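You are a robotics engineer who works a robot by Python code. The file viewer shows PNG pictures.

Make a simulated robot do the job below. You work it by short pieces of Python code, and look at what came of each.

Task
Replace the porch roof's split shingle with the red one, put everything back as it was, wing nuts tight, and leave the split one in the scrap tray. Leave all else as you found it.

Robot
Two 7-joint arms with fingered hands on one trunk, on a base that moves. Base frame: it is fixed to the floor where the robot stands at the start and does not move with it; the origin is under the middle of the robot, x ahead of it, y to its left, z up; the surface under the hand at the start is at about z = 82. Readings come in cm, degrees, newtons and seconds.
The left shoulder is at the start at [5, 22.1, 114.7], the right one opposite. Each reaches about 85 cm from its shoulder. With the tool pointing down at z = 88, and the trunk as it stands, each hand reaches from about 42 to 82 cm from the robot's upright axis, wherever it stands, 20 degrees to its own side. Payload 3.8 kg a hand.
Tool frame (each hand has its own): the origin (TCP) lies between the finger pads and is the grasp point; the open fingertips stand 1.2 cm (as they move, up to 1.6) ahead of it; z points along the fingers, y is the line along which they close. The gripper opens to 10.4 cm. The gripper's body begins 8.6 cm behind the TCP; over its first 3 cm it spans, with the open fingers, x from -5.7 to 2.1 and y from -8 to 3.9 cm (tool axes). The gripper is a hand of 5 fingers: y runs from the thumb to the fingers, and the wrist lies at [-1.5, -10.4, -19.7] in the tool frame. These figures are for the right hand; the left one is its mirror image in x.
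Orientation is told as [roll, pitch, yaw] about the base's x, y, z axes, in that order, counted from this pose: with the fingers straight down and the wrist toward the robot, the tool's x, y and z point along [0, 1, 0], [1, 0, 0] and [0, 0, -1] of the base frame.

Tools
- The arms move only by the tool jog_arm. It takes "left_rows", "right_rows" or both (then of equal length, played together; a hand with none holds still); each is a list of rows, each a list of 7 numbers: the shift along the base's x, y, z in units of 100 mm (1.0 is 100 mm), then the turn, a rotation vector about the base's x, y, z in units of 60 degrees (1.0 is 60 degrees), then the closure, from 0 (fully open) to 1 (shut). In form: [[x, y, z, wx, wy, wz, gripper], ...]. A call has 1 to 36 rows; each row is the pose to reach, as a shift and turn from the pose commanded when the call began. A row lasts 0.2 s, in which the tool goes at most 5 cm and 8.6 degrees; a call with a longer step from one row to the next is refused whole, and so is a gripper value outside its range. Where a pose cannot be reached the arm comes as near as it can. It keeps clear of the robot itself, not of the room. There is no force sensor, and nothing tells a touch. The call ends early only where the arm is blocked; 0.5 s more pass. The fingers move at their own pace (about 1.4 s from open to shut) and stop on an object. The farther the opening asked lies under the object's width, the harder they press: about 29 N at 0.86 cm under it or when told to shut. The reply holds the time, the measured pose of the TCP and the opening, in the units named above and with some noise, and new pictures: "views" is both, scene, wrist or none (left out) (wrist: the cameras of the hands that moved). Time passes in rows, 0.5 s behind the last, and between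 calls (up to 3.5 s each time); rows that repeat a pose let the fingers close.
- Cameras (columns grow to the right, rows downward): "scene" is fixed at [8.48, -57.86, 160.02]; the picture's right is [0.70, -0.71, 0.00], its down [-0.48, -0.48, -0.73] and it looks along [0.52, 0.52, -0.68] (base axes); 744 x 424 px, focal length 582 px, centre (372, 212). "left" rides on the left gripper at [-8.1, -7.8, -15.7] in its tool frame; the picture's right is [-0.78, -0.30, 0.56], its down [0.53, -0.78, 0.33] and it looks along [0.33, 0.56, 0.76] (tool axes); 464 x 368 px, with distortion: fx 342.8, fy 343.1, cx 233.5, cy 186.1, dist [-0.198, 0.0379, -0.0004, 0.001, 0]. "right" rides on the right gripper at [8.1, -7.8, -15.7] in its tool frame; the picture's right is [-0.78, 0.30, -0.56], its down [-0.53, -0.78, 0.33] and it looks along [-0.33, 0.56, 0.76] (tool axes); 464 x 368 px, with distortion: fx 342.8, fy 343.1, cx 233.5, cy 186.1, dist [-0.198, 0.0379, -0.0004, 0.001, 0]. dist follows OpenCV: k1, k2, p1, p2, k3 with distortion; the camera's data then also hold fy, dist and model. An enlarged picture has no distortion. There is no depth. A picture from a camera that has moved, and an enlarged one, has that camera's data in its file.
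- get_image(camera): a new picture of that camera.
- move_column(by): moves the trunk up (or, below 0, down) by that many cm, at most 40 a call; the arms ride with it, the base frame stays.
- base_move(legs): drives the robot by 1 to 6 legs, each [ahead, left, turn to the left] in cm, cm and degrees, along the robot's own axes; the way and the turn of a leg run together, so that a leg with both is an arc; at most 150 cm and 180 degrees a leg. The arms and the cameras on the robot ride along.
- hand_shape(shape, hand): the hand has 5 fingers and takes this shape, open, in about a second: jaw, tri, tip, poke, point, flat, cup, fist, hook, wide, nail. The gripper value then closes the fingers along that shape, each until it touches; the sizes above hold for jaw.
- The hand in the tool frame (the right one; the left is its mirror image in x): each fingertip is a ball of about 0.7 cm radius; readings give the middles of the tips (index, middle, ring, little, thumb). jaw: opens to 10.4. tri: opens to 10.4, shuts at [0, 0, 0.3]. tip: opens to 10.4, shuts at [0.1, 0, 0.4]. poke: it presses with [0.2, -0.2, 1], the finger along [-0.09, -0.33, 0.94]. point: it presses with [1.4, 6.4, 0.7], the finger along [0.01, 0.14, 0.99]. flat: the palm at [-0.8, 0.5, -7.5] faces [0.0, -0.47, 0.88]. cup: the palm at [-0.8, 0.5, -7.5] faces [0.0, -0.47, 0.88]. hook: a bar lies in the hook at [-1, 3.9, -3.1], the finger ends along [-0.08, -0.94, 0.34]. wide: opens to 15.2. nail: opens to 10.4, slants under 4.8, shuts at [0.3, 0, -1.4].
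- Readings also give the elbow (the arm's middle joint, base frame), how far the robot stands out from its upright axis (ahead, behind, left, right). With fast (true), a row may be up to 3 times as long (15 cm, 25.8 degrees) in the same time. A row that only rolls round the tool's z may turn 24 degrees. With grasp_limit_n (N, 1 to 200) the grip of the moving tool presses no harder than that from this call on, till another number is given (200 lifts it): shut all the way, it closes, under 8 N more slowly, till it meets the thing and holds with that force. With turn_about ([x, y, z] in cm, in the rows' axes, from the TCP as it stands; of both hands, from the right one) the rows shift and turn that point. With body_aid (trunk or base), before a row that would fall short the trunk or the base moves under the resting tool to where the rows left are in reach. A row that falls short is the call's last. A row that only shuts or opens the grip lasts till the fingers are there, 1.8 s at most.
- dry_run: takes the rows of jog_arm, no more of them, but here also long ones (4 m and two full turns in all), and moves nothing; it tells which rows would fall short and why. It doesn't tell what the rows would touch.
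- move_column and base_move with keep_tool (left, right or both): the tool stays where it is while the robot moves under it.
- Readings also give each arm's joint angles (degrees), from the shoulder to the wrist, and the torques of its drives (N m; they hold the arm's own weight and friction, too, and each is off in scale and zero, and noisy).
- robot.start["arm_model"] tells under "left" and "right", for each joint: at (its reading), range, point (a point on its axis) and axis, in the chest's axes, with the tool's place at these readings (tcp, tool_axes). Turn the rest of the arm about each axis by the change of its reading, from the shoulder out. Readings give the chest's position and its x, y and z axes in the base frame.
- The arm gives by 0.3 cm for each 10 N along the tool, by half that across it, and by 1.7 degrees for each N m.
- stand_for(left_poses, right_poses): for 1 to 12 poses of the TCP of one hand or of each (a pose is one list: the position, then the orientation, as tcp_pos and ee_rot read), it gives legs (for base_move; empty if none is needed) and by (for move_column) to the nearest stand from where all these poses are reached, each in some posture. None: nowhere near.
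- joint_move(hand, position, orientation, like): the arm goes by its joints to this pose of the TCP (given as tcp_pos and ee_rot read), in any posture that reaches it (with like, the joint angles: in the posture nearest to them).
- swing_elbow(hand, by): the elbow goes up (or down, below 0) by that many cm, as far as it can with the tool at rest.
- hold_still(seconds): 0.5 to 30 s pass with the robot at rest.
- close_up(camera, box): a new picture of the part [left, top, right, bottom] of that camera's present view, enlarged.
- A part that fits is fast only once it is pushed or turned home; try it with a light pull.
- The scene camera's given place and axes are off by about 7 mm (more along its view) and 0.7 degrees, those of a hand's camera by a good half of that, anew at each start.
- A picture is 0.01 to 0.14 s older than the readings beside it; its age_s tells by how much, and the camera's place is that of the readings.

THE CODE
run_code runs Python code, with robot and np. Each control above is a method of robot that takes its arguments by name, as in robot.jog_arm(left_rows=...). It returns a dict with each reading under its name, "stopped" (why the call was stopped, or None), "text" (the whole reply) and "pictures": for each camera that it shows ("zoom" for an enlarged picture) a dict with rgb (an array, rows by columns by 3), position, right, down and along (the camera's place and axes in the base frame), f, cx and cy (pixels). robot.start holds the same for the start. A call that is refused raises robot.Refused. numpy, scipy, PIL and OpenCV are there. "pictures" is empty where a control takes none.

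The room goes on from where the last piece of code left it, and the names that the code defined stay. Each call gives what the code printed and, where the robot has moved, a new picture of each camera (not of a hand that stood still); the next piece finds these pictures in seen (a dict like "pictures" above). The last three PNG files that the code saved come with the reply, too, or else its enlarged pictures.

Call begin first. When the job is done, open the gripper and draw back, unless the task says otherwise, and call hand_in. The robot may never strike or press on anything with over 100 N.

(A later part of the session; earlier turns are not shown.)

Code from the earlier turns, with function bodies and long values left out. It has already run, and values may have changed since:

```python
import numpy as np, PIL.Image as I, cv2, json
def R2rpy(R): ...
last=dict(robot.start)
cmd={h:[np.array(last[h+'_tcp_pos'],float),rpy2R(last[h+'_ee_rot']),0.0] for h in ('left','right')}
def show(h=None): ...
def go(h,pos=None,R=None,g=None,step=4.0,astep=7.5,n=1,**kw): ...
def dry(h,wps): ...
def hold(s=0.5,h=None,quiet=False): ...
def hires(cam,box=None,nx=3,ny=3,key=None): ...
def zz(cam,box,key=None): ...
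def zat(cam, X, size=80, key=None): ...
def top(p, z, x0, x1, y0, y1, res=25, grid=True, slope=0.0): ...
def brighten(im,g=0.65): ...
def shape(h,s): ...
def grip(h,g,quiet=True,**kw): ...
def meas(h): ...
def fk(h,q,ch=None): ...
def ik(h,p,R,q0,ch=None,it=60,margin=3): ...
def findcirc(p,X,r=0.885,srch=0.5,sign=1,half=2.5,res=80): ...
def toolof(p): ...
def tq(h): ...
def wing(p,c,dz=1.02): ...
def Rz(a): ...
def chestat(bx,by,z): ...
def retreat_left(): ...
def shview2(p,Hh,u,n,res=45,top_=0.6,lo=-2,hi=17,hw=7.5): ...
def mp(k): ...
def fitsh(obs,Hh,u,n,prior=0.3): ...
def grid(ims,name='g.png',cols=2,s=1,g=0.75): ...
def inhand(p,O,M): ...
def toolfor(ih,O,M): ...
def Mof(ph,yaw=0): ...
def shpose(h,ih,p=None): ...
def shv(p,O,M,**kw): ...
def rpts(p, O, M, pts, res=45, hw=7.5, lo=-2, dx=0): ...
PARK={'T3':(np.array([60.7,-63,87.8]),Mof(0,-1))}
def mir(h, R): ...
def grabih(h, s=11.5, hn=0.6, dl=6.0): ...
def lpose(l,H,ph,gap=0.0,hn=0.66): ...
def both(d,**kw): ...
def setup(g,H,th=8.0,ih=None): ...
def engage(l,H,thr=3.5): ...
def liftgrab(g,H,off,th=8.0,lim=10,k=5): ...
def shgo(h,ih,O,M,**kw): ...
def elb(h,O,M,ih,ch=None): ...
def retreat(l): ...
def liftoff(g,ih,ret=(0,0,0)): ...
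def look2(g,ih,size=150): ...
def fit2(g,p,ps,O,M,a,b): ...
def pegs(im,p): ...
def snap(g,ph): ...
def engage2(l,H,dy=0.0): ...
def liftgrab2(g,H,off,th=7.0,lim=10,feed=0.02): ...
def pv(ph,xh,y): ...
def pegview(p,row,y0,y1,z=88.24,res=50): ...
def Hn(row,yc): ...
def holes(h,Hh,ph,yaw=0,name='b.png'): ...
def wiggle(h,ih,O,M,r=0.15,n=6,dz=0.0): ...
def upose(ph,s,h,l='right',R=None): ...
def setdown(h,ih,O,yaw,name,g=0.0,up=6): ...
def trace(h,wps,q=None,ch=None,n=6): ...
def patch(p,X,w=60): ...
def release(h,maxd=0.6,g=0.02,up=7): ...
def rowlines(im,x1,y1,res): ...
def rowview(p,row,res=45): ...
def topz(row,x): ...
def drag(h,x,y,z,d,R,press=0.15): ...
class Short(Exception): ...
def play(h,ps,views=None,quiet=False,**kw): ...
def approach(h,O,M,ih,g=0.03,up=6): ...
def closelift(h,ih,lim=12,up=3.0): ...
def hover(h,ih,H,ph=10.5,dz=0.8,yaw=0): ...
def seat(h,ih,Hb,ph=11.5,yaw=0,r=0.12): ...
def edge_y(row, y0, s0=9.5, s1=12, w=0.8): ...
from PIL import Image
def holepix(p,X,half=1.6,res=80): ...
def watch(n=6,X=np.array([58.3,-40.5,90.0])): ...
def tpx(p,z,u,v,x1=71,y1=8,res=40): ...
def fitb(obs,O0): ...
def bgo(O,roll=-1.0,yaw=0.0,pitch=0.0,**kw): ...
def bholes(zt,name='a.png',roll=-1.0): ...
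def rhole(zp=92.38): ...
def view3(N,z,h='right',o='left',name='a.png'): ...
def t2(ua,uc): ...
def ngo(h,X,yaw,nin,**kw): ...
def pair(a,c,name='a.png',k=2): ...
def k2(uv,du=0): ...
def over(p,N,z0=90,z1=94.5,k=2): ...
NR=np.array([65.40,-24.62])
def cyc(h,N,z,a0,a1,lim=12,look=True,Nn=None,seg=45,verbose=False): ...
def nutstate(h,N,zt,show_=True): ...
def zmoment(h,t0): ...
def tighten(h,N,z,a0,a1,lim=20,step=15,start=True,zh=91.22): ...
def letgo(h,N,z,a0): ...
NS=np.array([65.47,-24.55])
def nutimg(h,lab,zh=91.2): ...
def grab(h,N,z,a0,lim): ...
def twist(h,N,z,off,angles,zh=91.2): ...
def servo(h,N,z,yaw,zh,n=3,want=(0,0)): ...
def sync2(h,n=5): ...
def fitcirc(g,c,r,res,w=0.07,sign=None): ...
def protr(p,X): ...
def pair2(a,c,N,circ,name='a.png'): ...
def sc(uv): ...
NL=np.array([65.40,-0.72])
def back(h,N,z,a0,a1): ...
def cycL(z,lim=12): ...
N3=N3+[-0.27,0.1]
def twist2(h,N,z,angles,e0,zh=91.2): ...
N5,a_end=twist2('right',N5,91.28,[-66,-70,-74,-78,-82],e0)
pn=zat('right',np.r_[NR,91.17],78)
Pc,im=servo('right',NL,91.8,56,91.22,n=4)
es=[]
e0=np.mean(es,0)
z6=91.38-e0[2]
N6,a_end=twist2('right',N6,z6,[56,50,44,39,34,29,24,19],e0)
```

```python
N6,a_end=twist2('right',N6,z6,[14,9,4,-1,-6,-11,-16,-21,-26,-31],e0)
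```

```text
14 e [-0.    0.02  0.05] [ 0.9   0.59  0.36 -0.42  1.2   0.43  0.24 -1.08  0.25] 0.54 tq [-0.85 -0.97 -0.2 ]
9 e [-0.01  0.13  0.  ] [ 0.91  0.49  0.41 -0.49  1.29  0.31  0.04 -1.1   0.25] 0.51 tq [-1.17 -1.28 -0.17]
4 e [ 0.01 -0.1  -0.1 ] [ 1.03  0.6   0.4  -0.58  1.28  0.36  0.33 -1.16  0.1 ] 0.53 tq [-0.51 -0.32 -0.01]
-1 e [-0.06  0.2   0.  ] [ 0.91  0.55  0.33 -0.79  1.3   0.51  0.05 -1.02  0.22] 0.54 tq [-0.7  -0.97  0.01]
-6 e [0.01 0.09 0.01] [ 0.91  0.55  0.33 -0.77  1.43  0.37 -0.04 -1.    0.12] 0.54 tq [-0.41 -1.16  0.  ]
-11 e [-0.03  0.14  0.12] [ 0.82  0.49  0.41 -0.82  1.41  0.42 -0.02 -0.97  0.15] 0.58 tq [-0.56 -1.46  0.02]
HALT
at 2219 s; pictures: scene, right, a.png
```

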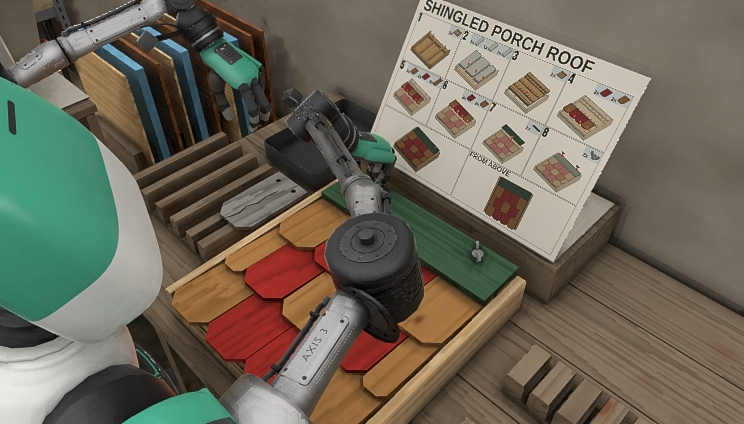

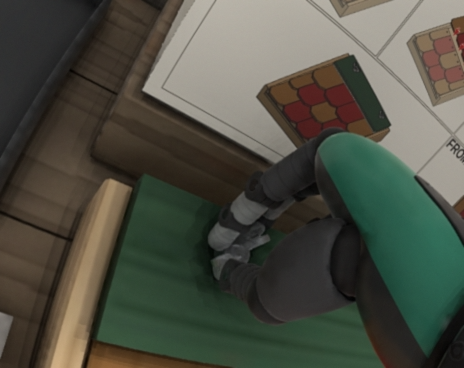

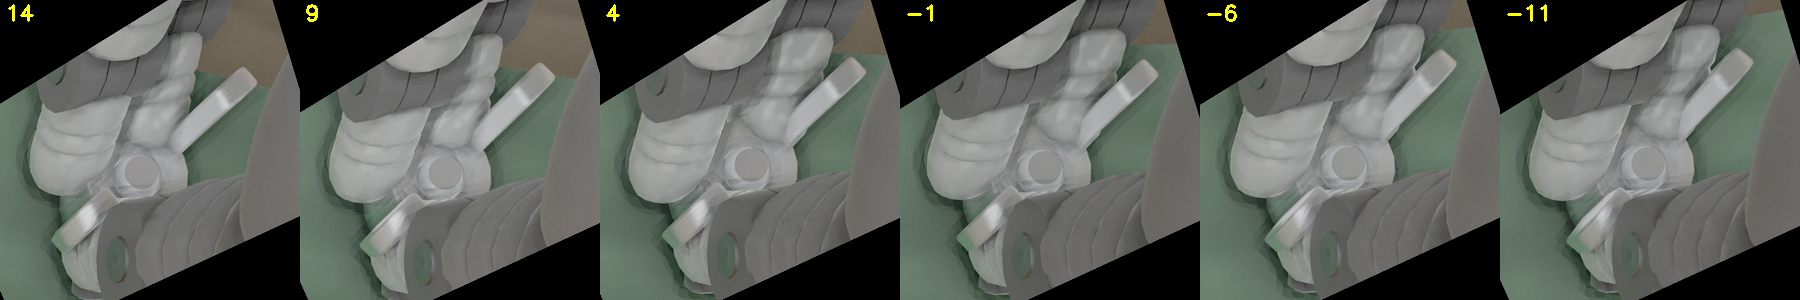

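```python
def avgt(h,n=4):
    T=[];Y=[];P=[]
    for i in range(n): hold(0.5,quiet=True); T.append(tq(h)); Y.append(last[h+'_ee_rot']); P.append(meas(h)[0])
    return np.mean(T,0),np.mean(Y,0),np.mean(P,0),np.std(T,0)
def wrench(h,dt):
    P,Rr,pts,axs=fk(h,last[h+'_joint angles']); J=np.hstack([np.cross(axs,(P-pts)/100),axs]); w=np.array([1,1,1,1,3,3,6.])
    x=np.linalg.lstsq(J*w[:,None],dt*w,rcond=None)[0]
    x2=np.linalg.lstsq(J[:,[0,1,2,5]]*w[:,None],dt*w,rcond=None)[0]; return x,x2,J[6]
A=avgt('right'); im_a=nutimg('right','load')
grip('right',0.55); hold(0.8,quiet=True); print(last['right_fingertips']); B=avgt('right'); im_b=nutimg('right','open')
print(A,B,sep='\n'); print(wrench('right',A[0]-B[0])); grid([im_a,im_b],'a.png')
```

```text
[[0.96, 2.94, 0.4], [-0.89, 3.05, 0.35], [-2.46, -0.7, -5.51], [-3.72, -0.85, -6.21], [0.02, -3.15, 0.27]]
(array([17.86,  2.64,  6.24, -2.41, -1.12, -0.49,  0.05]), array([ -0.2 ,  -0.25, -10.88]), array([65.15, -0.21, 91.33]), array([0.31, 0.44, 0.11, 0.11, 0.02, 0.08, 0.07]))
(array([16.74,  0.82,  6.26, -1.42, -0.82,  0.03, -0.03]), array([  0.,   0., -11.]), array([65.11, -0.3 , 91.44]), array([0.09, 0.05, 0.1 , 0.04, 0.  , 0.03, 0.  ]))
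(array([ 0.1 , -3.05,  2.12,  0.17,  0.08, -0.07]), array([ 0.11, -2.45,  1.91, -0.17]), array([ 0.02,  0.03,  0.01,  0.59, -0.12, -0.8 ]))
at 2226 s; pictures: scene, right, a.png
```

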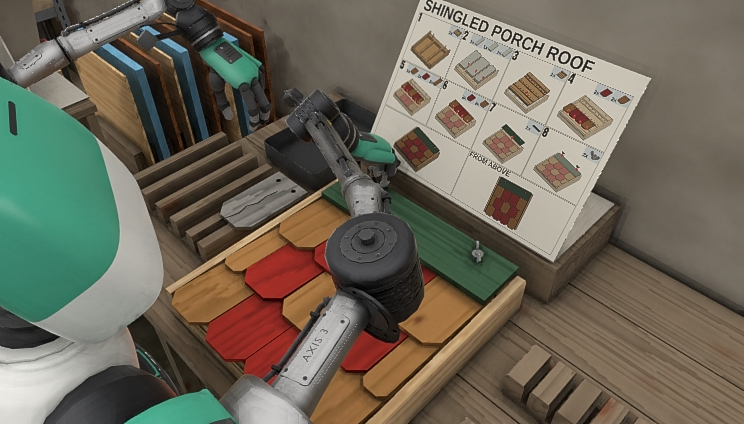

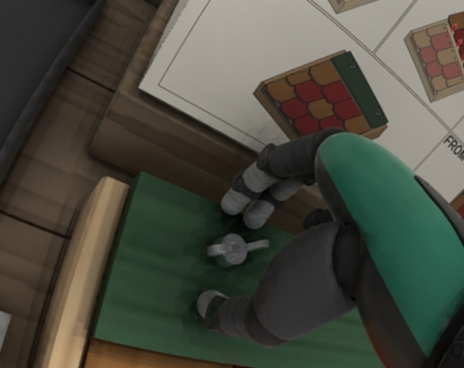

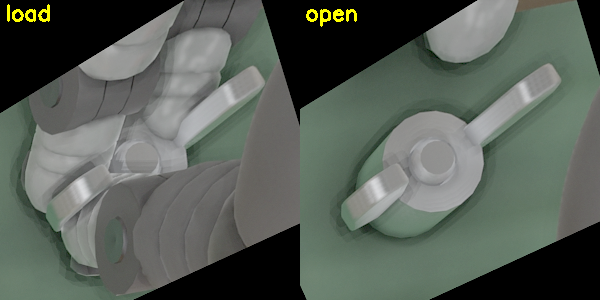

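```python
def wingabs(h,zh=91.2):
    p=zat(h,meas(h)[0],90); c,s,_=findcirc(p,np.r_[toolof(p)[0][:2],zh],srch=0.7); return wing(p,c)[0]
def lagof(h,zh=91.2):
    # angle of the wings in the tool, from the far wing's root (visible between the fingers) - by picture only
    return nutimg(h,'',zh)
def session(h,N,yaw0,angles,zh,lim=20,pause=1.0):
    go(h,cmd[h][0]+[0,0,1.6],quiet=True,step=0.8); go(h,np.r_[N,cmd[h][0][2]],[0,0,yaw0],quiet=True)
    Pc,im=servo(h,N,91.8,yaw0,zh,n=3); N=Pc[:2]; es=[]
    for i in range(3): hold(0.5,quiet=True); es.append(meas(h)[0]-Pc)
    e0=np.mean(es,0); z=91.33-e0[2]
    go(h,np.r_[N,z],quiet=True,step=0.3); print('wing before',wingabs(h,zh))
    grip(h,1.0,grasp_limit_n=lim); hold(0.6,quiet=True); hold(0.6,quiet=True); ims=[]
    for a in angles:
        r=go(h,np.r_[N,z],[0,0,a],astep=5,quiet=True); r=hold(pause,quiet=True)
        T=np.array(r[h+'_fingertips'])[[0,1,4]]; e=meas(h)[0]-cmd[h][0]-e0; ims.append(nutimg(h,round(a),zh))
        print(round(a),'e',e,T.ravel(),r[h+'_grip_width'],'tq',tq(h)[4:])
        if abs(T[2,0])>0.5 or np.linalg.norm(e)>0.5 or abs(T[0,1]-T[1,1])>1.0 or not 0.4<r[h+'_grip_width']<1.7 or T[:,2].min()<0.0: print('HALT'); break
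        N=N+0.6*e[:2]*(np.linalg.norm(e[:2])>0.12)
    A=avgt(h,3); ims.append(nutimg(h,'wait',zh)); grip(h,0.55); hold(0.8,quiet=True); B=avgt(h,3); ims.append(nutimg(h,'open',zh))
    print('wrench',wrench(h,A[0]-B[0])[:2],'yaw give',A[1][2]-B[1][2],'wing after',wingabs(h,zh)); grid(ims,'a.png',cols=6); return N
print(wingabs('right',91.22))
N6=session('right',np.array([65.2,-0.6]),4,[4,-3,-10,-16,-22,-28,-34,-40,-46],91.22)
```

```text
22.0
hub [65.44 -0.59 91.22] score 19.9 in tool [0.2  0.01 0.5 ] hub-tcp [-0.01  0.2  -0.5 ]
   err [ 0.15 -0.07  0.  ]
hub [65.28 -0.54 91.22] score 20.1 in tool [0.14 0.02 0.52] hub-tcp [ 0.01  0.14 -0.52]
   err [ 0.17 -0.37  0.15]
hub [65.4  -0.58 91.22] score 19.9 in tool [-0.06  0.03  0.67] hub-tcp [ 0.04 -0.06 -0.67]
   err [ 0.31 -0.24  0.03]
wing before 23.0
4 e [-0.07 -0.03 -0.1 ] [ 0.86  0.89  0.37 -0.84  1.13  0.43 -0.05 -1.22  0.36] 0.7 tq [-0.79 -0.23 -0.11]
-3 e [-0.13  0.13  0.07] [ 0.86  0.89  0.37 -0.92  1.14  0.39 -0.12 -1.19  0.28] 0.67 tq [-1.04 -0.47 -0.06]
-10 e [0.01 0.01 0.12] [ 0.9   0.84  0.38 -0.83  1.31  0.41 -0.26 -1.2   0.29] 0.67 tq [-0.68 -0.34  0.05]
-16 e [-0.11  0.2  -0.01] [ 0.86  0.72  0.36 -0.67  1.25  0.34  0.31 -1.12  0.25] 0.65 tq [-0.65 -0.69 -0.03]
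-22 e [-0.06  0.09  0.02] [ 0.83  0.7   0.42 -0.58  1.39  0.39  0.12 -1.11  0.28] 0.54 tq [-0.28 -0.73 -0.02]
-28 e [-0.05  0.14  0.02] [ 0.83  0.7   0.42 -0.5   1.32  0.41 -0.01 -1.1   0.29] 0.54 tq [ 0.04 -1.5  -0.1 ]
-34 e [ 0.08  0.34 -0.08] [ 0.98  0.47  0.25 -1.33  1.43  0.42  0.18 -0.72  0.18] 0.72 tq [-0.33 -2.01 -0.03]
-40 e [-0.02  0.31  0.07] [ 0.79  0.18  0.21 -0.96  1.58  0.5   0.13 -0.57  0.05] 0.61 tq [-0.36 -1.86 -0.16]
HALT
wrench (array([-2.78, -2.57,  1.03, -0.34,  0.69, -0.54]), array([-5.71, -4.76,  0.54, -0.2 ])) yaw give 0.46666666666666856 wing after -3.0
at 2257 s; pictures: scene, right, a.png
```

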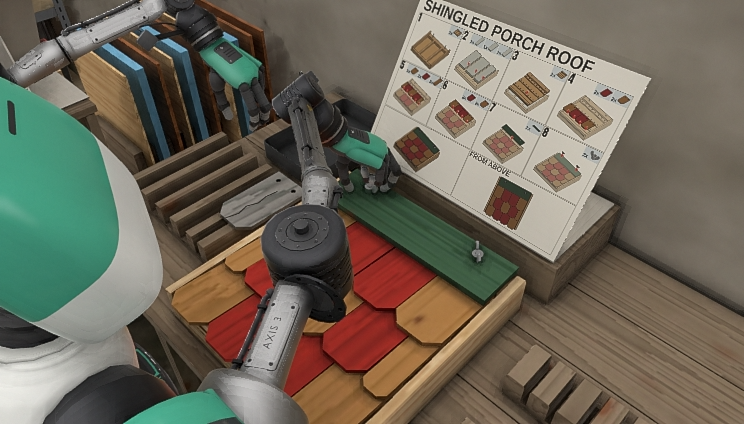

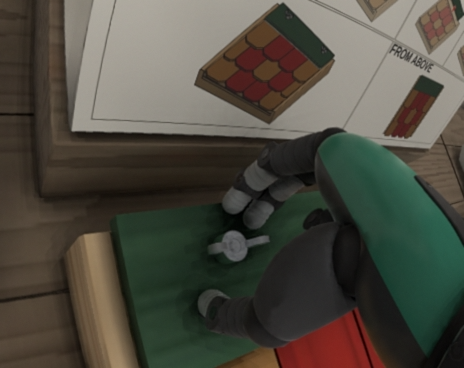

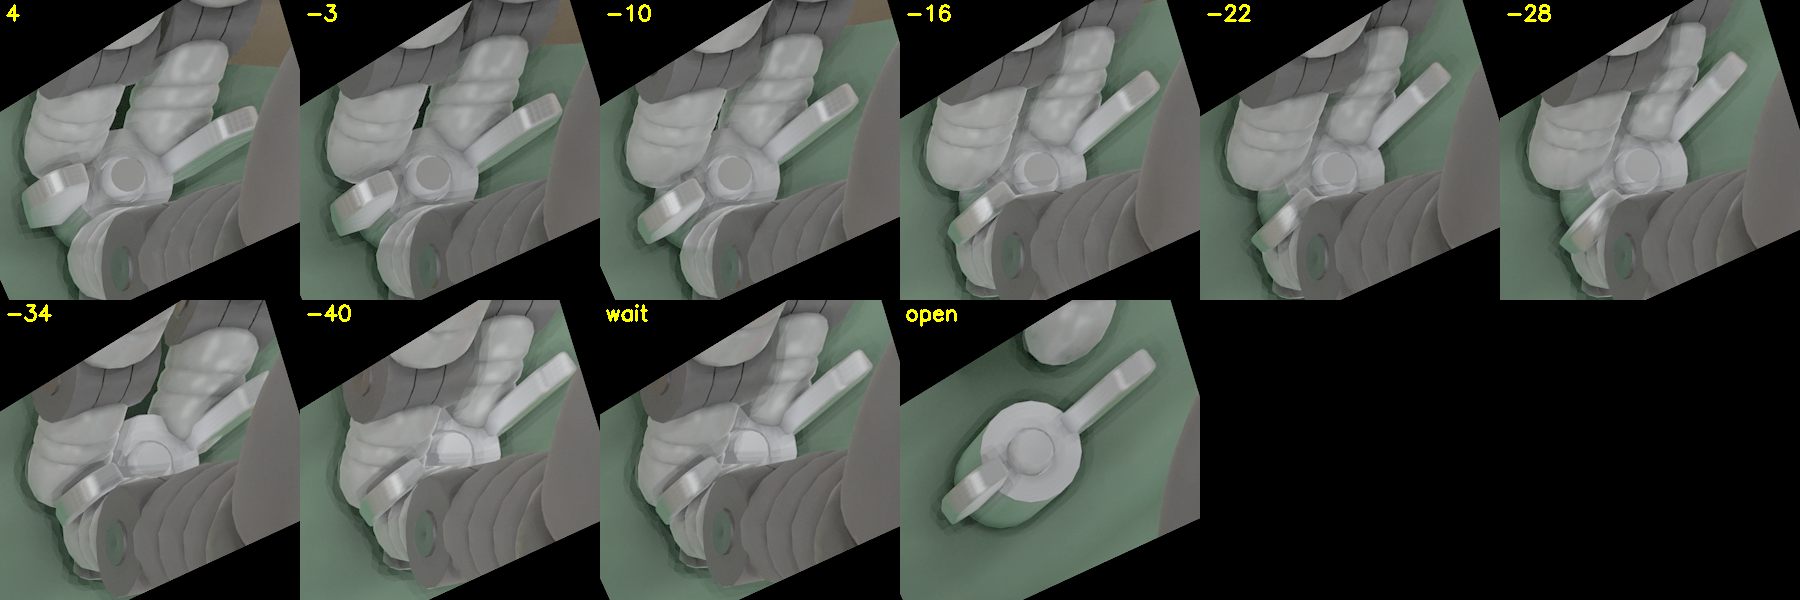

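```python
go('right',cmd['right'][0]+[0,0,4],quiet=True,step=1.0); go('right',np.r_[NL,95.5],[0,0,20],quiet=True)
pn=zat('right',np.r_[NL,91.2],78); im1=protr(pn,np.r_[NL,91.2])
go('right',np.r_[NS,95.5],[0,0,80],quiet=True)
for y in (100,106,112): print(y,dry('right',[(np.r_[NS,93],[0,0,y]),(np.r_[NS,91.3],[0,0,y])])[:250])
Image.fromarray(im1).save('a.png')
```

```text
hub [65.44 -0.62 91.2 ] r 0.891 stud r 0.306 protrusion 0.17 across 0.005
100 every row is in reach
right fingertips at the last pose, as now bent (base frame): [[64.2, -21.9, 91.0], [65.9, -21.7, 91.0], [68.2, -25.0, 97.0], [69.3, -24.9, 97.6], [66.2, -27.9, 91.1]]
106 every row is in reach
right fingertips at the last pose, as now bent (base frame): [[63.9, -22.1, 91.0], [65.6, -21.7, 91.0], [68.2, -24.7, 97.0], [69.3, -24.5, 97.6], [66.5, -27.8, 91.1]]
112 every row is in reach
right fingertips at the last pose, as now bent (base frame): [[63.6, -22.3, 91.0], [65.2, -21.7, 91.0], [68.2, -24.5, 97.0], [69.2, -24.1, 97.6], [66.8, -27.7, 91.1]]
at 2263 s; pictures: scene, right, a.png
```

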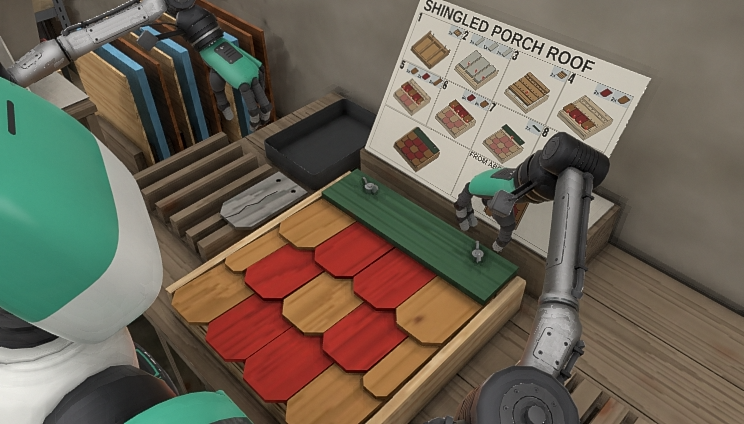

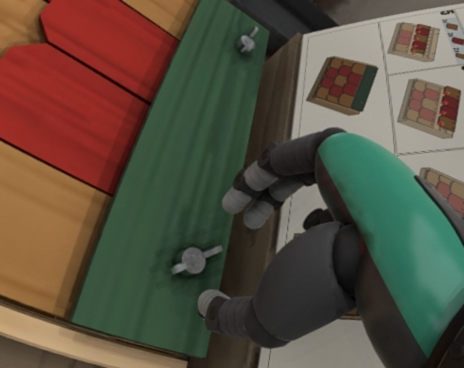

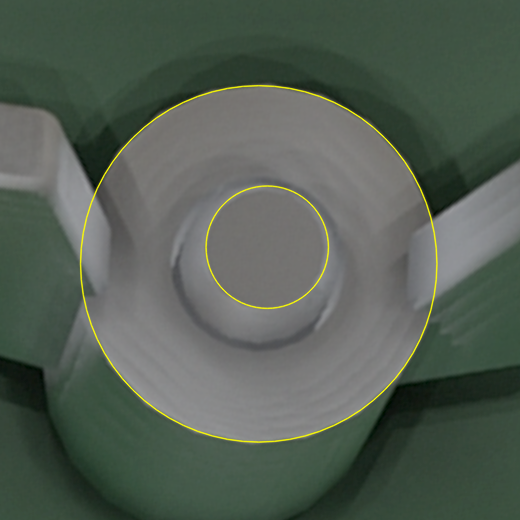

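```python
go('right',np.r_[NS,94],[0,0,100],quiet=True); go('right',np.r_[NS,92.6],[0,0,108],quiet=True); go('right',np.r_[NS,91.8],quiet=True); print(last['right_elbow'],last['right_joint angles'])
N5=session('right',np.array([65.3,-24.6]),108,[108,102,96,90,84,78,72,66,60,54,48],91.17)
```

```text
[38.24, -41.13, 108.33] [95.8, 17.8, -67.7, 37.4, 107.5, -97.6, -87.0]
hub [ 65.45 -24.55  91.17] score 20.2 in tool [-0.02  0.29  0.71] hub-tcp [-0.08  0.28 -0.71]
   err [ 0.34 -0.3   0.12]
hub [ 65.49 -24.44  91.17] score 20.4 in tool [-0.19  0.05  0.75] hub-tcp [ 0.16  0.11 -0.75]
   err [ 0.14 -0.31  0.12]
hub [ 65.38 -24.61  91.17] score 20.3 in tool [-0.03 -0.    0.77] hub-tcp [ 0.04  0.01 -0.77]
   err [ 0.08 -0.32  0.24]
wing before -47.0
108 e [-0.11  0.11 -0.17] [ 0.8   0.96  0.37 -0.74  1.11  0.38 -0.13 -1.35  0.27] 0.69 tq [ 0.57  0.3  -0.08]
102 e [-0.04  0.04 -0.1 ] [ 0.89  0.87  0.43 -0.74  1.11  0.38 -0.18 -1.31  0.32] 0.52 tq [ 0.78  0.61 -0.04]
96 e [-0.07 -0.12  0.12] [ 0.82  0.77  0.39 -0.96  1.04  0.41 -0.2  -1.35  0.35] 0.52 tq [0.93 0.66 0.07]
90 e [-0.04 -0.09  0.11] [ 0.82  0.77  0.39 -0.74  1.16  0.47 -0.18 -1.25  0.32] 0.52 tq [0.63 0.42 0.12]
84 e [-0.14  0.08 -0.14] [ 0.93  0.44  0.23 -0.74  1.16  0.47  0.19 -1.24  0.25] 0.59 tq [0.38 1.3  0.  ]
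78 e [-0.25  0.02 -0.05] [ 0.88  0.41  0.25 -0.74  1.16  0.47  0.04 -1.22  0.34] 0.64 tq [0.37 1.06 0.15]
72 e [-0.22  0.09 -0.12] [ 0.8   0.4   0.35 -0.93  1.2   0.38 -0.13 -1.26  0.35] 0.61 tq [0.3  0.84 0.19]
66 e [-0.37  0.13 -0.03] [ 0.74  0.17  0.11 -1.34  1.07  0.27  0.   -0.87  0.2 ] 0.63 tq [0.25 0.86 0.12]
60 e [ 0.15 -0.04 -0.03] [ 0.81 -0.1   0.09 -0.42  1.18  0.33 -0.08 -0.81  0.28] 0.55 tq [ 0.9  -0.1   0.21]
HALT
wrench (array([-0.86,  1.3 ,  1.75, -0.1 ,  0.36,  0.02]), array([-2.55,  0.98,  1.56, -0.15])) yaw give 0.4000000000000057 wing after -81.0
at 2298 s; pictures: scene, right, a.png
```

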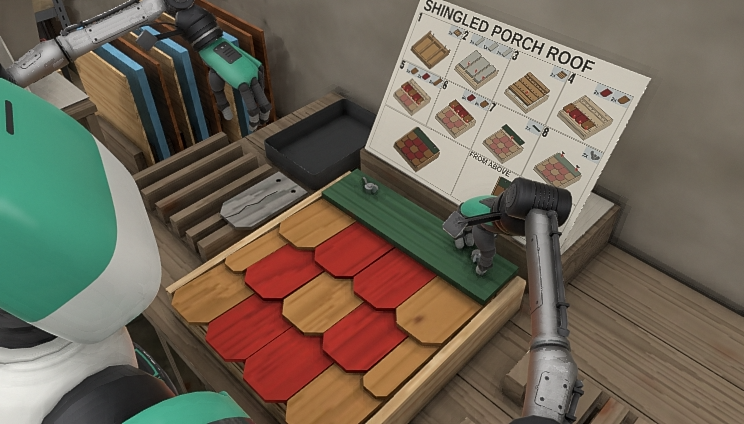

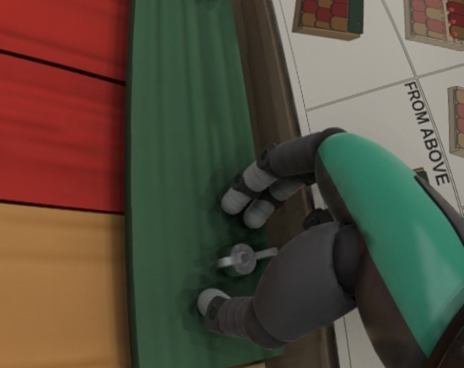

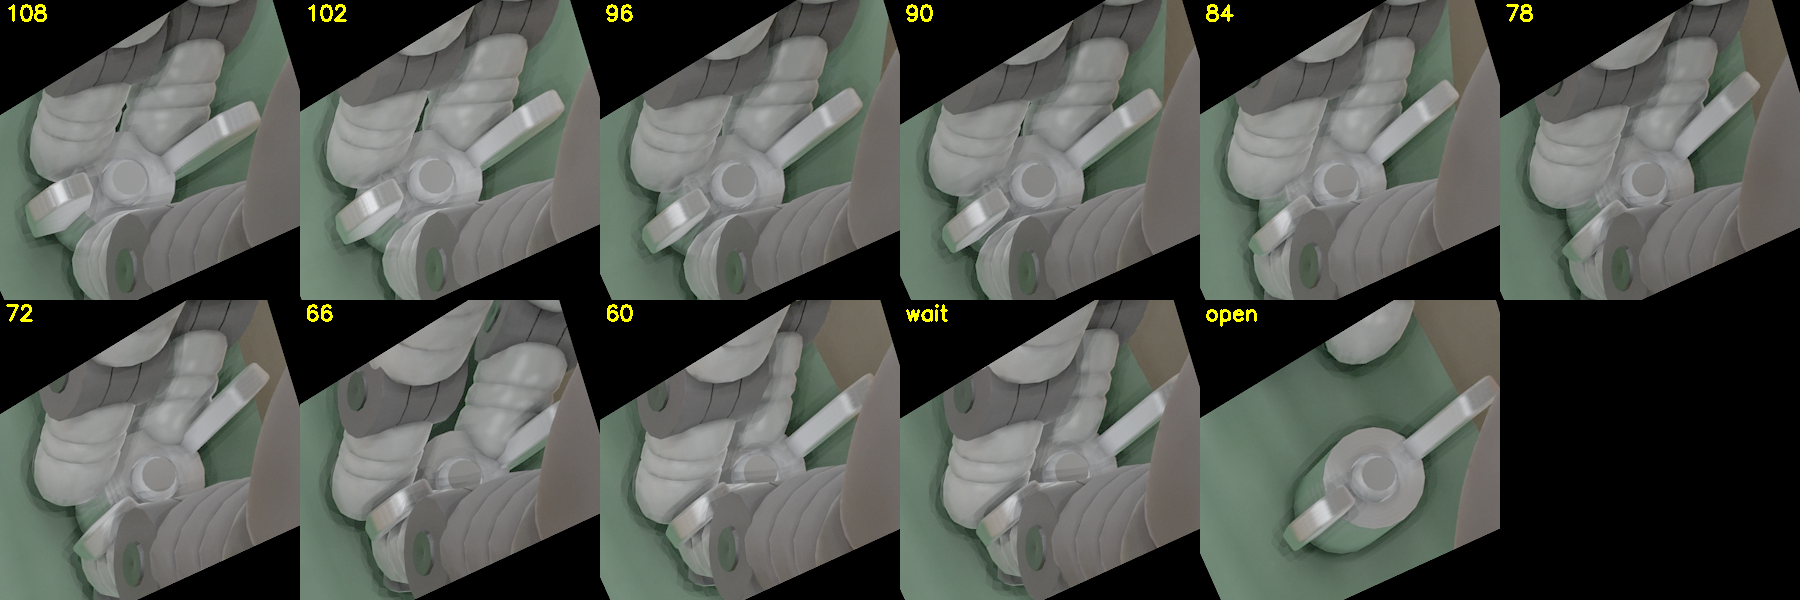

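```python
go('right',cmd['right'][0]+[0,0,2.7],quiet=True,step=1.0); go('right',np.r_[NS,94],[0,0,88],quiet=True)
aw,zt=nutstate('right',NR,91.17,show_=False)
pn=zat('right',np.r_[NR,91.17],78); im1=protr(pn,np.r_[NR,91.17])
go('right',np.r_[NL,95.5],[0,0,88],quiet=True) if False else None
go('right',[60,-36,100],[0,0,70],quiet=True)
go('left',[62,6,99],[0,0,-40],quiet=True); go('left',np.r_[N3,95.5],[0,0,-45],quiet=True); go('left',np.r_[N3,94.2],quiet=True); hold(0.5,quiet=True)
pn=zat('left',np.r_[NL,91.2],78); im2=protr(pn,np.r_[NL,91.2]); print(wing(pn,findcirc(pn,np.r_[NL,91.2])[0])[0])
grid([im1,im2],'a.png')
```

```text
hub [ 65.55 -24.66  91.17] score 20.0 in tool [0.21 0.02 2.84] hub-tcp [-0.22  0.04 -2.84]
wing -82.0 scene hub [ 65.42 -24.65  91.15] 19.0
hub [ 65.54 -24.66  91.17] r 0.886 stud r 0.295 protrusion 0.147 across -0.001
hub [65.4  -0.66 91.2 ] r 0.887 stud r 0.3 protrusion 0.161 across -0.001
-4.0
at 2307 s; pictures: scene, right, left, a.png
```

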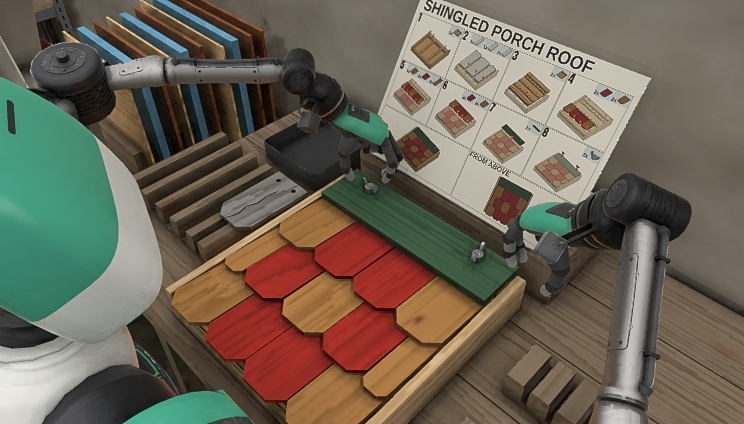

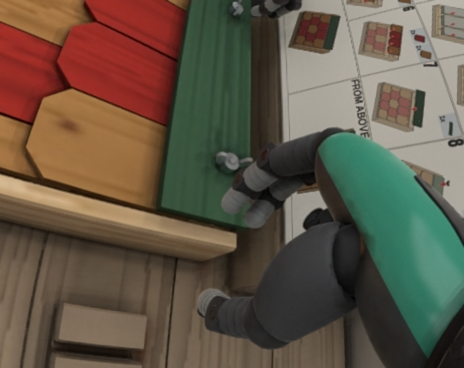

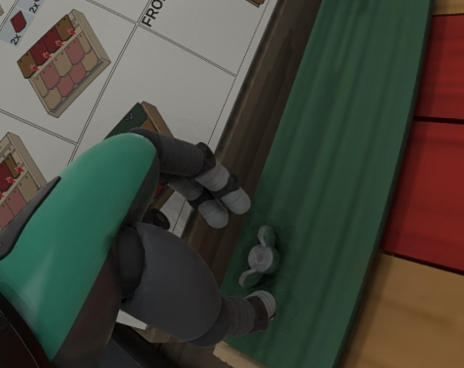

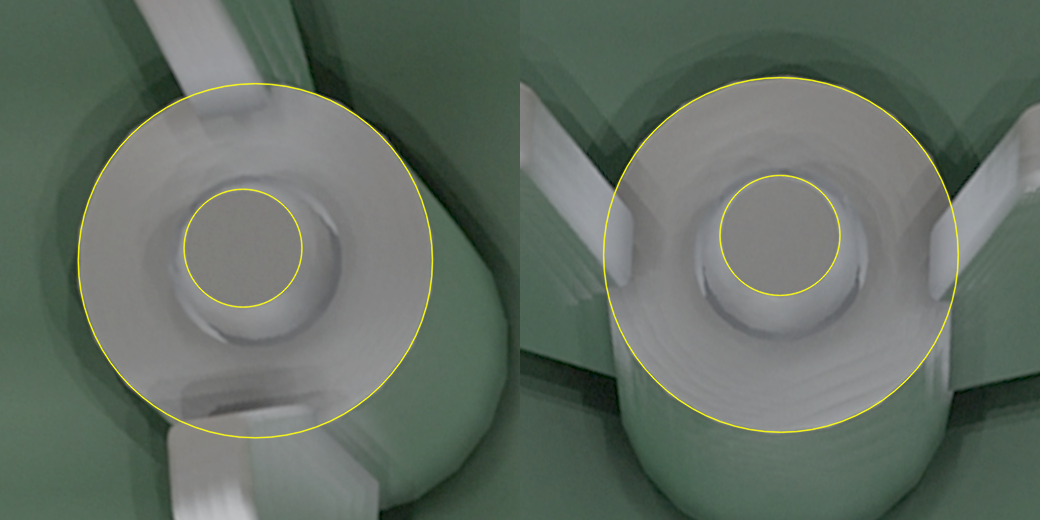

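```python
go('left',np.r_[N3,99],quiet=True); go('left',[60,18,102],[0,0,-50],quiet=True); hold(0.5,quiet=True)
shape('left','jaw'); hold(0.5,quiet=True)
ihg=grabih('left',s=11.5,hn=0.62,dl=3.5)
O,M=PARK['B2']; P,R=toolfor(ihg,O,M); Pt,Rt=toolfor(ihg,np.array([81.8,21.6,82.35]),Mof(0,0)); print(P,Pt,R2rpy(Rt))
print(dry('left',[(P+[0,0,6],R),(P,R)])); print(dry('left',[(Pt+[0,0,8],Rt),(Pt,Rt)]))
r=robot.stand_for(left_poses=[list(map(float,np.r_[x,R2rpy(Rt)])) for x in (P,Pt,Pt+[0,0,8])]); print(r['text'])
print(last['robot x, y, heading'],last['chest position'],last['stands out'])
ps=hires('scene',box=[200,70,420,260],nx=2,ny=2); pl=hires('left',nx=2,ny=2)
grid([brighten(top(ps,86.35,60,92,8,34,res=25),0.6),brighten(top(ps,82.3,60,92,8,34,res=25),0.6)],'a.png',cols=2)
```

```text
[47.83 14.43 87.52] [70.3  21.6  82.97] [ -3.5   0.  -90. ]
every row is in reach
left fingertips at the last pose, as now bent (base frame): [[47.0, 8.7, 87.2], [48.7, 8.7, 87.0], [50.3, 8.7, 87.4], [52.0, 8.8, 89.2], [47.8, 20.5, 87.4]]
left hand would fall short: row 1, 2 (row 1: the arm is stretched; short by 4.1 cm and 10.0 degrees; the last pose is in reach with the trunk moved by -15.0 cm; with body_aid the robot looks for a place from which the rows are in reach)
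left fingertips at the last pose, as now bent (base frame): [[69.6, 15.9, 82.7], [71.3, 15.9, 82.5], [72.9, 15.9, 82.8], [74.6, 16.1, 84.6], [70.2, 27.7, 82.9]]
legs: [[7.5, 7.5, 0.0], [0.0, 0.0, -30.0]]
by: 0.0
[3.08, -12.37, -0.3] [5.67, -12.75, 111.05] [64.8, 35.4, 53.9, 51.4]
at 2314 s; pictures: scene, left, a.png
```

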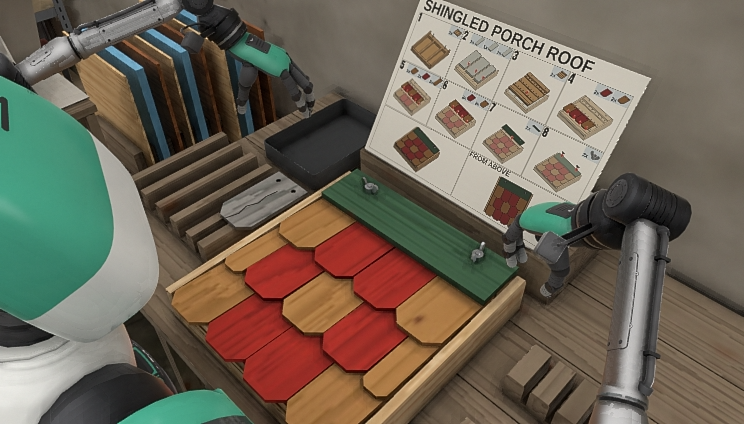

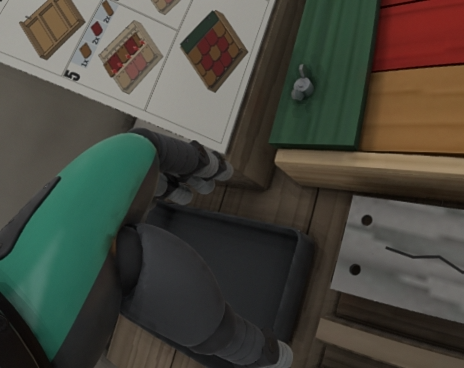

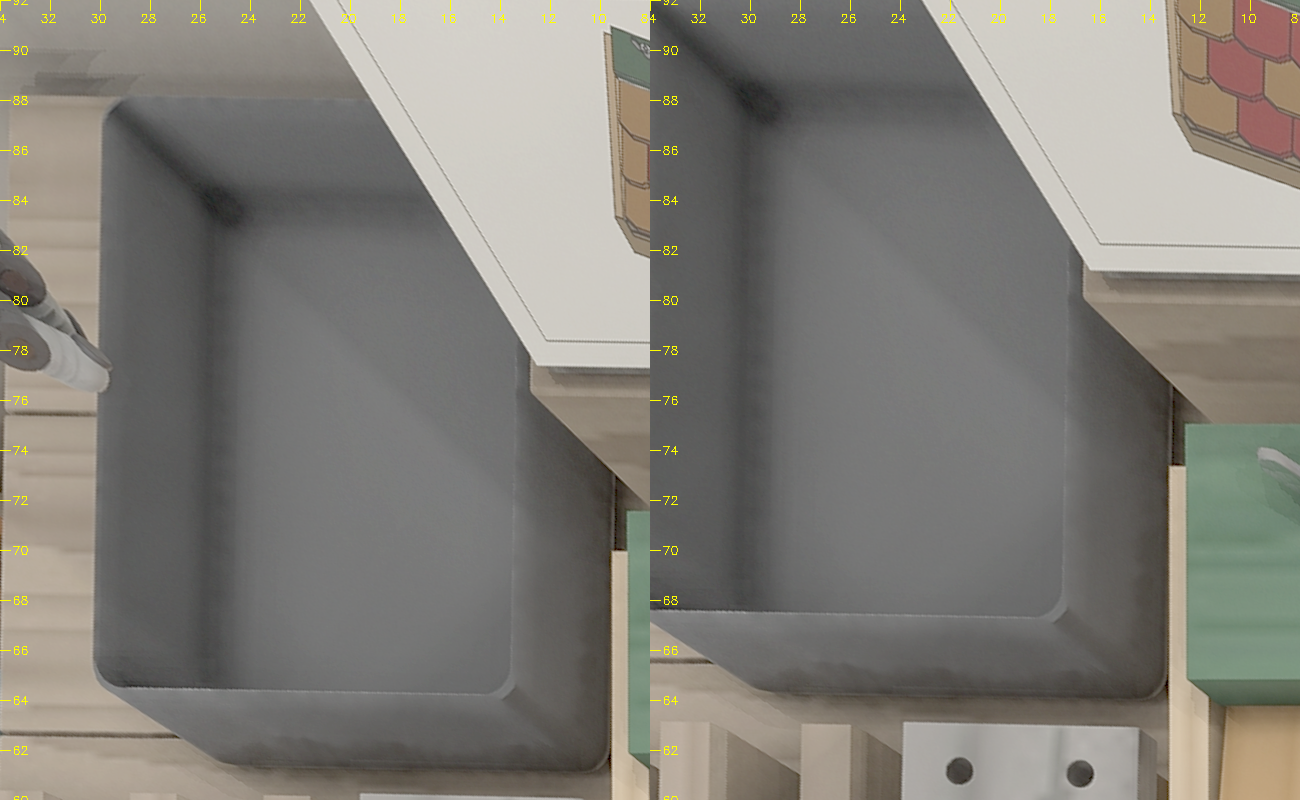

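```python
Pt,Rt=toolfor(ihg,np.array([81.0,21.7,82.35]),Mof(0,0))
def chat(bx,by,z,hd=0):
    c,Rc=chestat(0,0,z); return np.array([bx,by,0])+Rz(hd)@c,Rz(hd)@Rc
print(chat(3.08,-12.6,111.05)[0],last['chest position'])
for bx,by,z,hd in [(3,-12.5,111,0),(3,-12.5,104,0),(6,-10,105,0),(6,-8,108,0),(3,-12.5,108,-12),(5,-10,108,-10),(5,-8,106,-10),(3,-8,106,-15),(7,-8,108,-8)]:
    ch=chat(bx,by,z,hd); out=[]
    for (pp,RR) in [(P,R),(Pt+[0,0,6],Rt),(Pt,Rt)]:
        q,e=ik('left',pp,RR,[85,45,-75,60,115,-90,-70],ch)
        out.append((np.round(q).astype(int).tolist(),round(float(e),1),np.round(fk('left',q,ch)[2][3],0).tolist()))
    print(bx,by,z,hd); [print('   ',o) for o in out]
zb=zz('scene',[0,200,392,424]); Image.fromarray(brighten(zb['rgb'],0.6)).save('a.png')
```

```text
[  5.23 -12.6  111.05] [5.67, -12.75, 111.05]
3 -12.5 111 0
    ([80, 73, -70, 100, 119, -78, -67], 0.0, [20.0, 37.0, 107.0])
    ([96, 32, -69, 25, 108, -98, -93], 4.1, [35.0, 23.0, 109.0])
    ([90, 32, -70, 25, 109, -93, -97], 4.5, [35.0, 23.0, 106.0])
3 -12.5 104 0
    ([90, 77, -65, 106, 123, -85, -60], 0.0, [21.0, 37.0, 101.0])
    ([106, 33, -64, 25, 103, -105, -90], 2.5, [37.0, 23.0, 104.0])
    ([101, 33, -66, 25, 105, -101, -93], 2.3, [37.0, 23.0, 102.0])
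6 -10 105 0
    ([87, 80, -65, 114, 123, -80, -57], 0.0, [22.0, 40.0, 103.0])
    ([105, 33, -71, 28, 111, -103, -88], 0.0, [40.0, 26.0, 105.0])
    ([99, 34, -71, 30, 111, -98, -91], 0.0, [40.0, 26.0, 102.0])
6 -8 108 0
    ([83, 76, -68, 113, 119, -76, -57], 0.0, [23.0, 42.0, 105.0])
    ([100, 30, -72, 25, 111, -100, -89], 0.0, [40.0, 26.0, 107.0])
    ([95, 29, -73, 23, 111, -96, -94], 0.0, [40.0, 26.0, 104.0])
3 -12.5 108 -12
    ([79, 98, -68, 111, 128, -76, -70], 0.0, [20.0, 36.0, 109.0])
    ([103, 41, -71, 11, 107, -105, -101], 0.3, [42.0, 19.0, 108.0])
    ([97, 39, -70, 7, 108, -101, -106], 0.4, [42.0, 18.0, 105.0])
5 -10 108 -10
    ([80, 96, -68, 117, 126, -73, -64], 0.0, [21.0, 39.0, 108.0])
    ([97, 51, -70, 39, 113, -100, -87], 0.0, [40.0, 28.0, 106.0])
    ([90, 50, -70, 38, 114, -94, -91], 0.0, [40.0, 27.0, 103.0])
5 -8 106 -10
    ([83, 95, -66, 120, 126, -74, -59], 0.0, [22.0, 41.0, 106.0])
    ([98, 53, -68, 47, 114, -99, -81], 0.0, [40.0, 30.0, 104.0])
    ([92, 54, -69, 48, 115, -93, -84], 0.0, [39.0, 31.0, 102.0])
3 -8 106 -15
    ([82, 101, -67, 118, 128, -74, -62], 0.0, [22.0, 40.0, 107.0])
    ([98, 57, -68, 43, 113, -100, -83], 0.0, [40.0, 29.0, 104.0])
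    ([92, 57, -69, 44, 115, -95, -87], 0.0, [39.0, 29.0, 102.0])
7 -8 108 -8
    ([80, 93, -68, 121, 124, -71, -60], 0.0, [22.0, 42.0, 108.0])
    ([94, 54, -69, 52, 115, -96, -80], 0.0, [39.0, 32.0, 105.0])
    ([88, 53, -70, 51, 115, -90, -84], 0.0, [39.0, 32.0, 103.0])
at 2316 s; pictures: a.png
```

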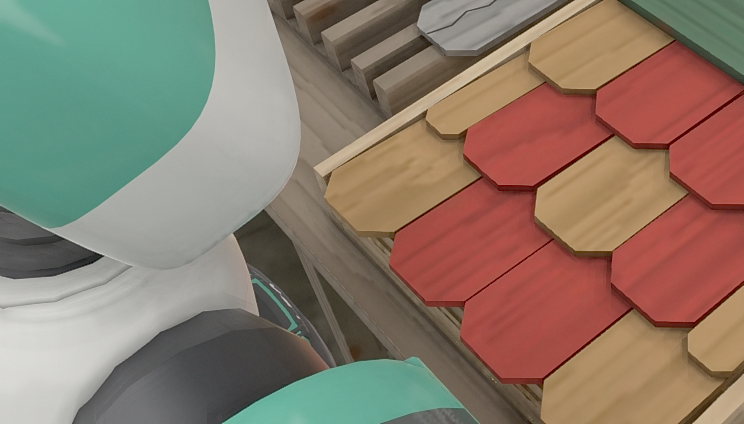

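```python
go('right',[54,-38,103],[0,0,70],quiet=True)
O,M=PARK['B2']; P,R=toolfor(ihg,O,M)
go('left',[54,15,99],R,g=0.05,quiet=True); print(last['left_elbow']); go('left',P+[0,0,5],R,quiet=True,step=2); hold(0.6,quiet=True); print(last['left_elbow'],meas('left')[0]-cmd['left'][0],last['left_fingertips'])
p=hires('left',nx=2,ny=2); ps=zat('scene',O+7*M[:,0],150); grid([shv(p,O,M),shv(ps,O,M)],'a.png')
```

```text
[25.63, 33.97, 113.04]
[20.09, 37.09, 110.88] [-0.06  0.29  0.08] [[-0.64, 5.53, 0.41], [1.17, 5.67, 0.43], [2.67, 5.69, 0.01], [4.37, 5.62, -1.75], [-0.02, -5.59, 0.25]]
at 2322 s; pictures: scene, right, left, a.png
```

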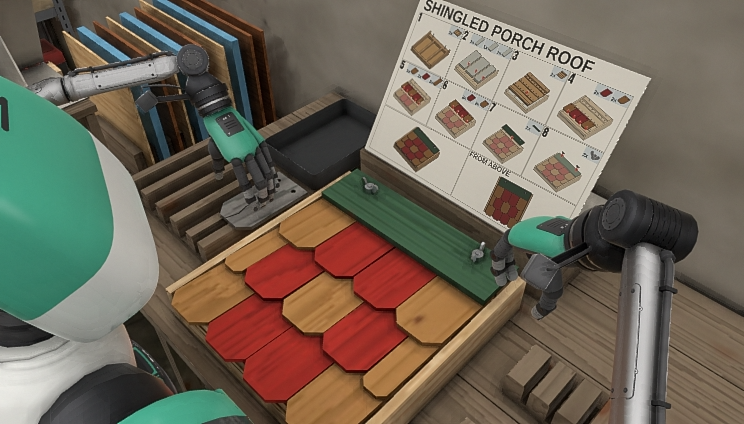

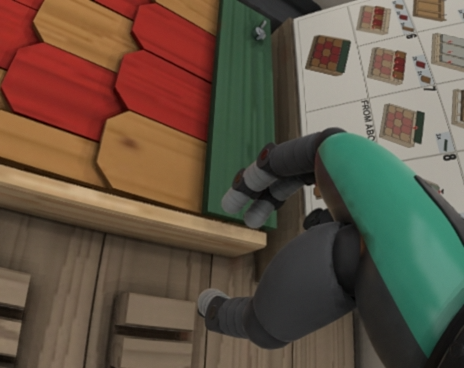

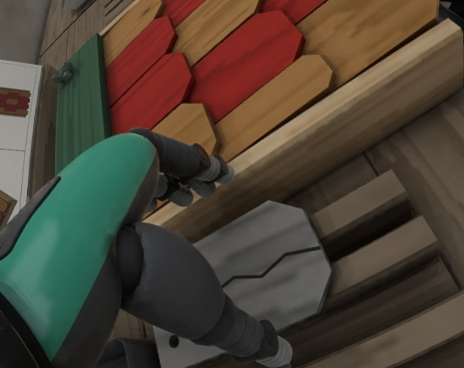

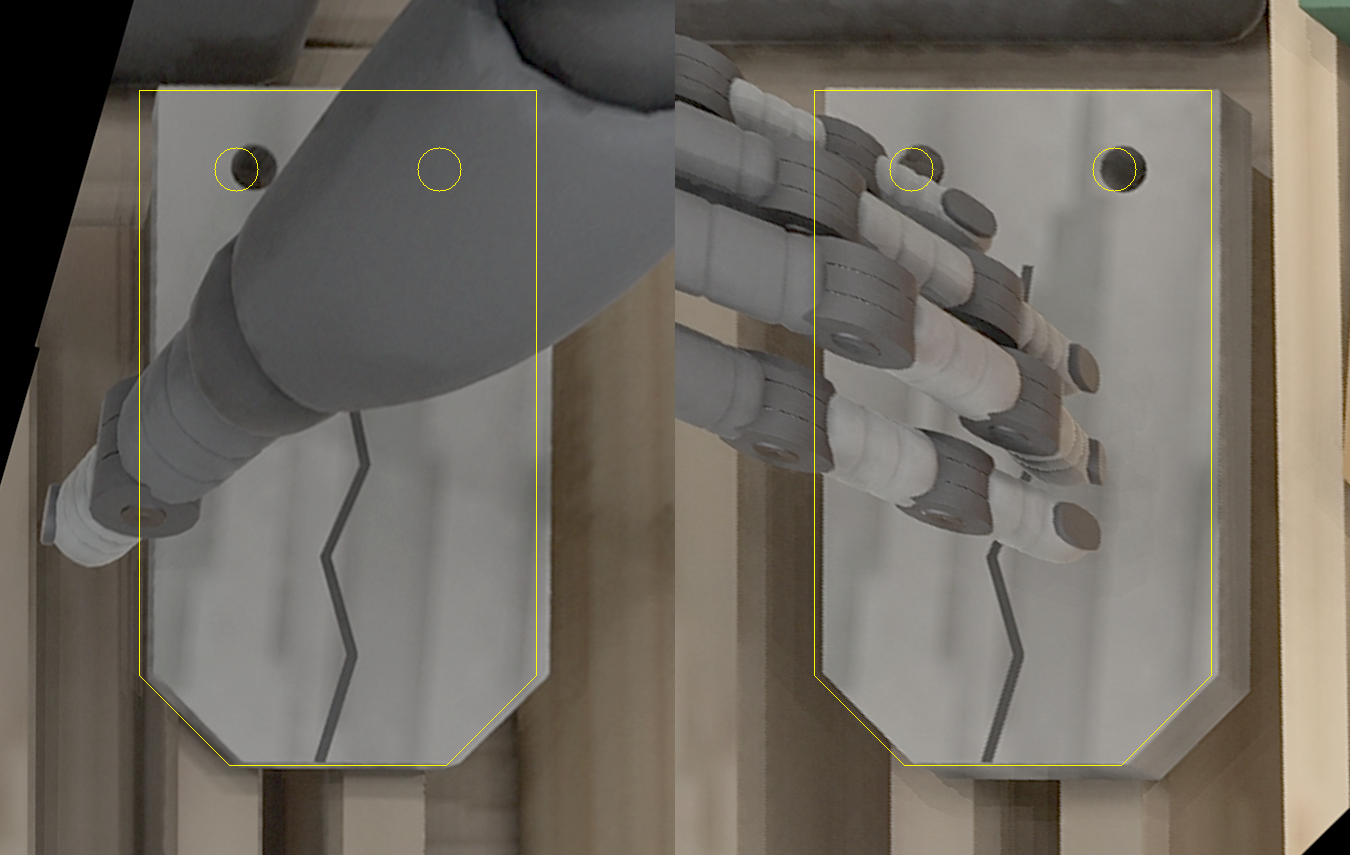

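```python
sync2('left',3)
O=np.array([59.35,14.0,86.9]); M=Mof(0,-1.2)
p=approach('left',O,M,ihg,g=0.06,up=4); print(last['left_fingertips'])
```

```text
sync [47.77 14.71 92.61] [ -3.4   0.1 -91.1] [0. 0. 0.]
contact at 0.4
F [  0.42  -2.56 -10.64] err [-0.1  -0.14  0.79] cam [-0.1  -0.12  0.71] [20.0, 36.88, 109.96] 101.7
[[-0.64, 5.53, 0.41], [1.07, 5.6, 0.35], [2.75, 5.54, -0.01], [4.29, 5.42, -1.67], [-0.01, -5.63, 0.15]]
at 2327 s; pictures: scene, left, a.png
```

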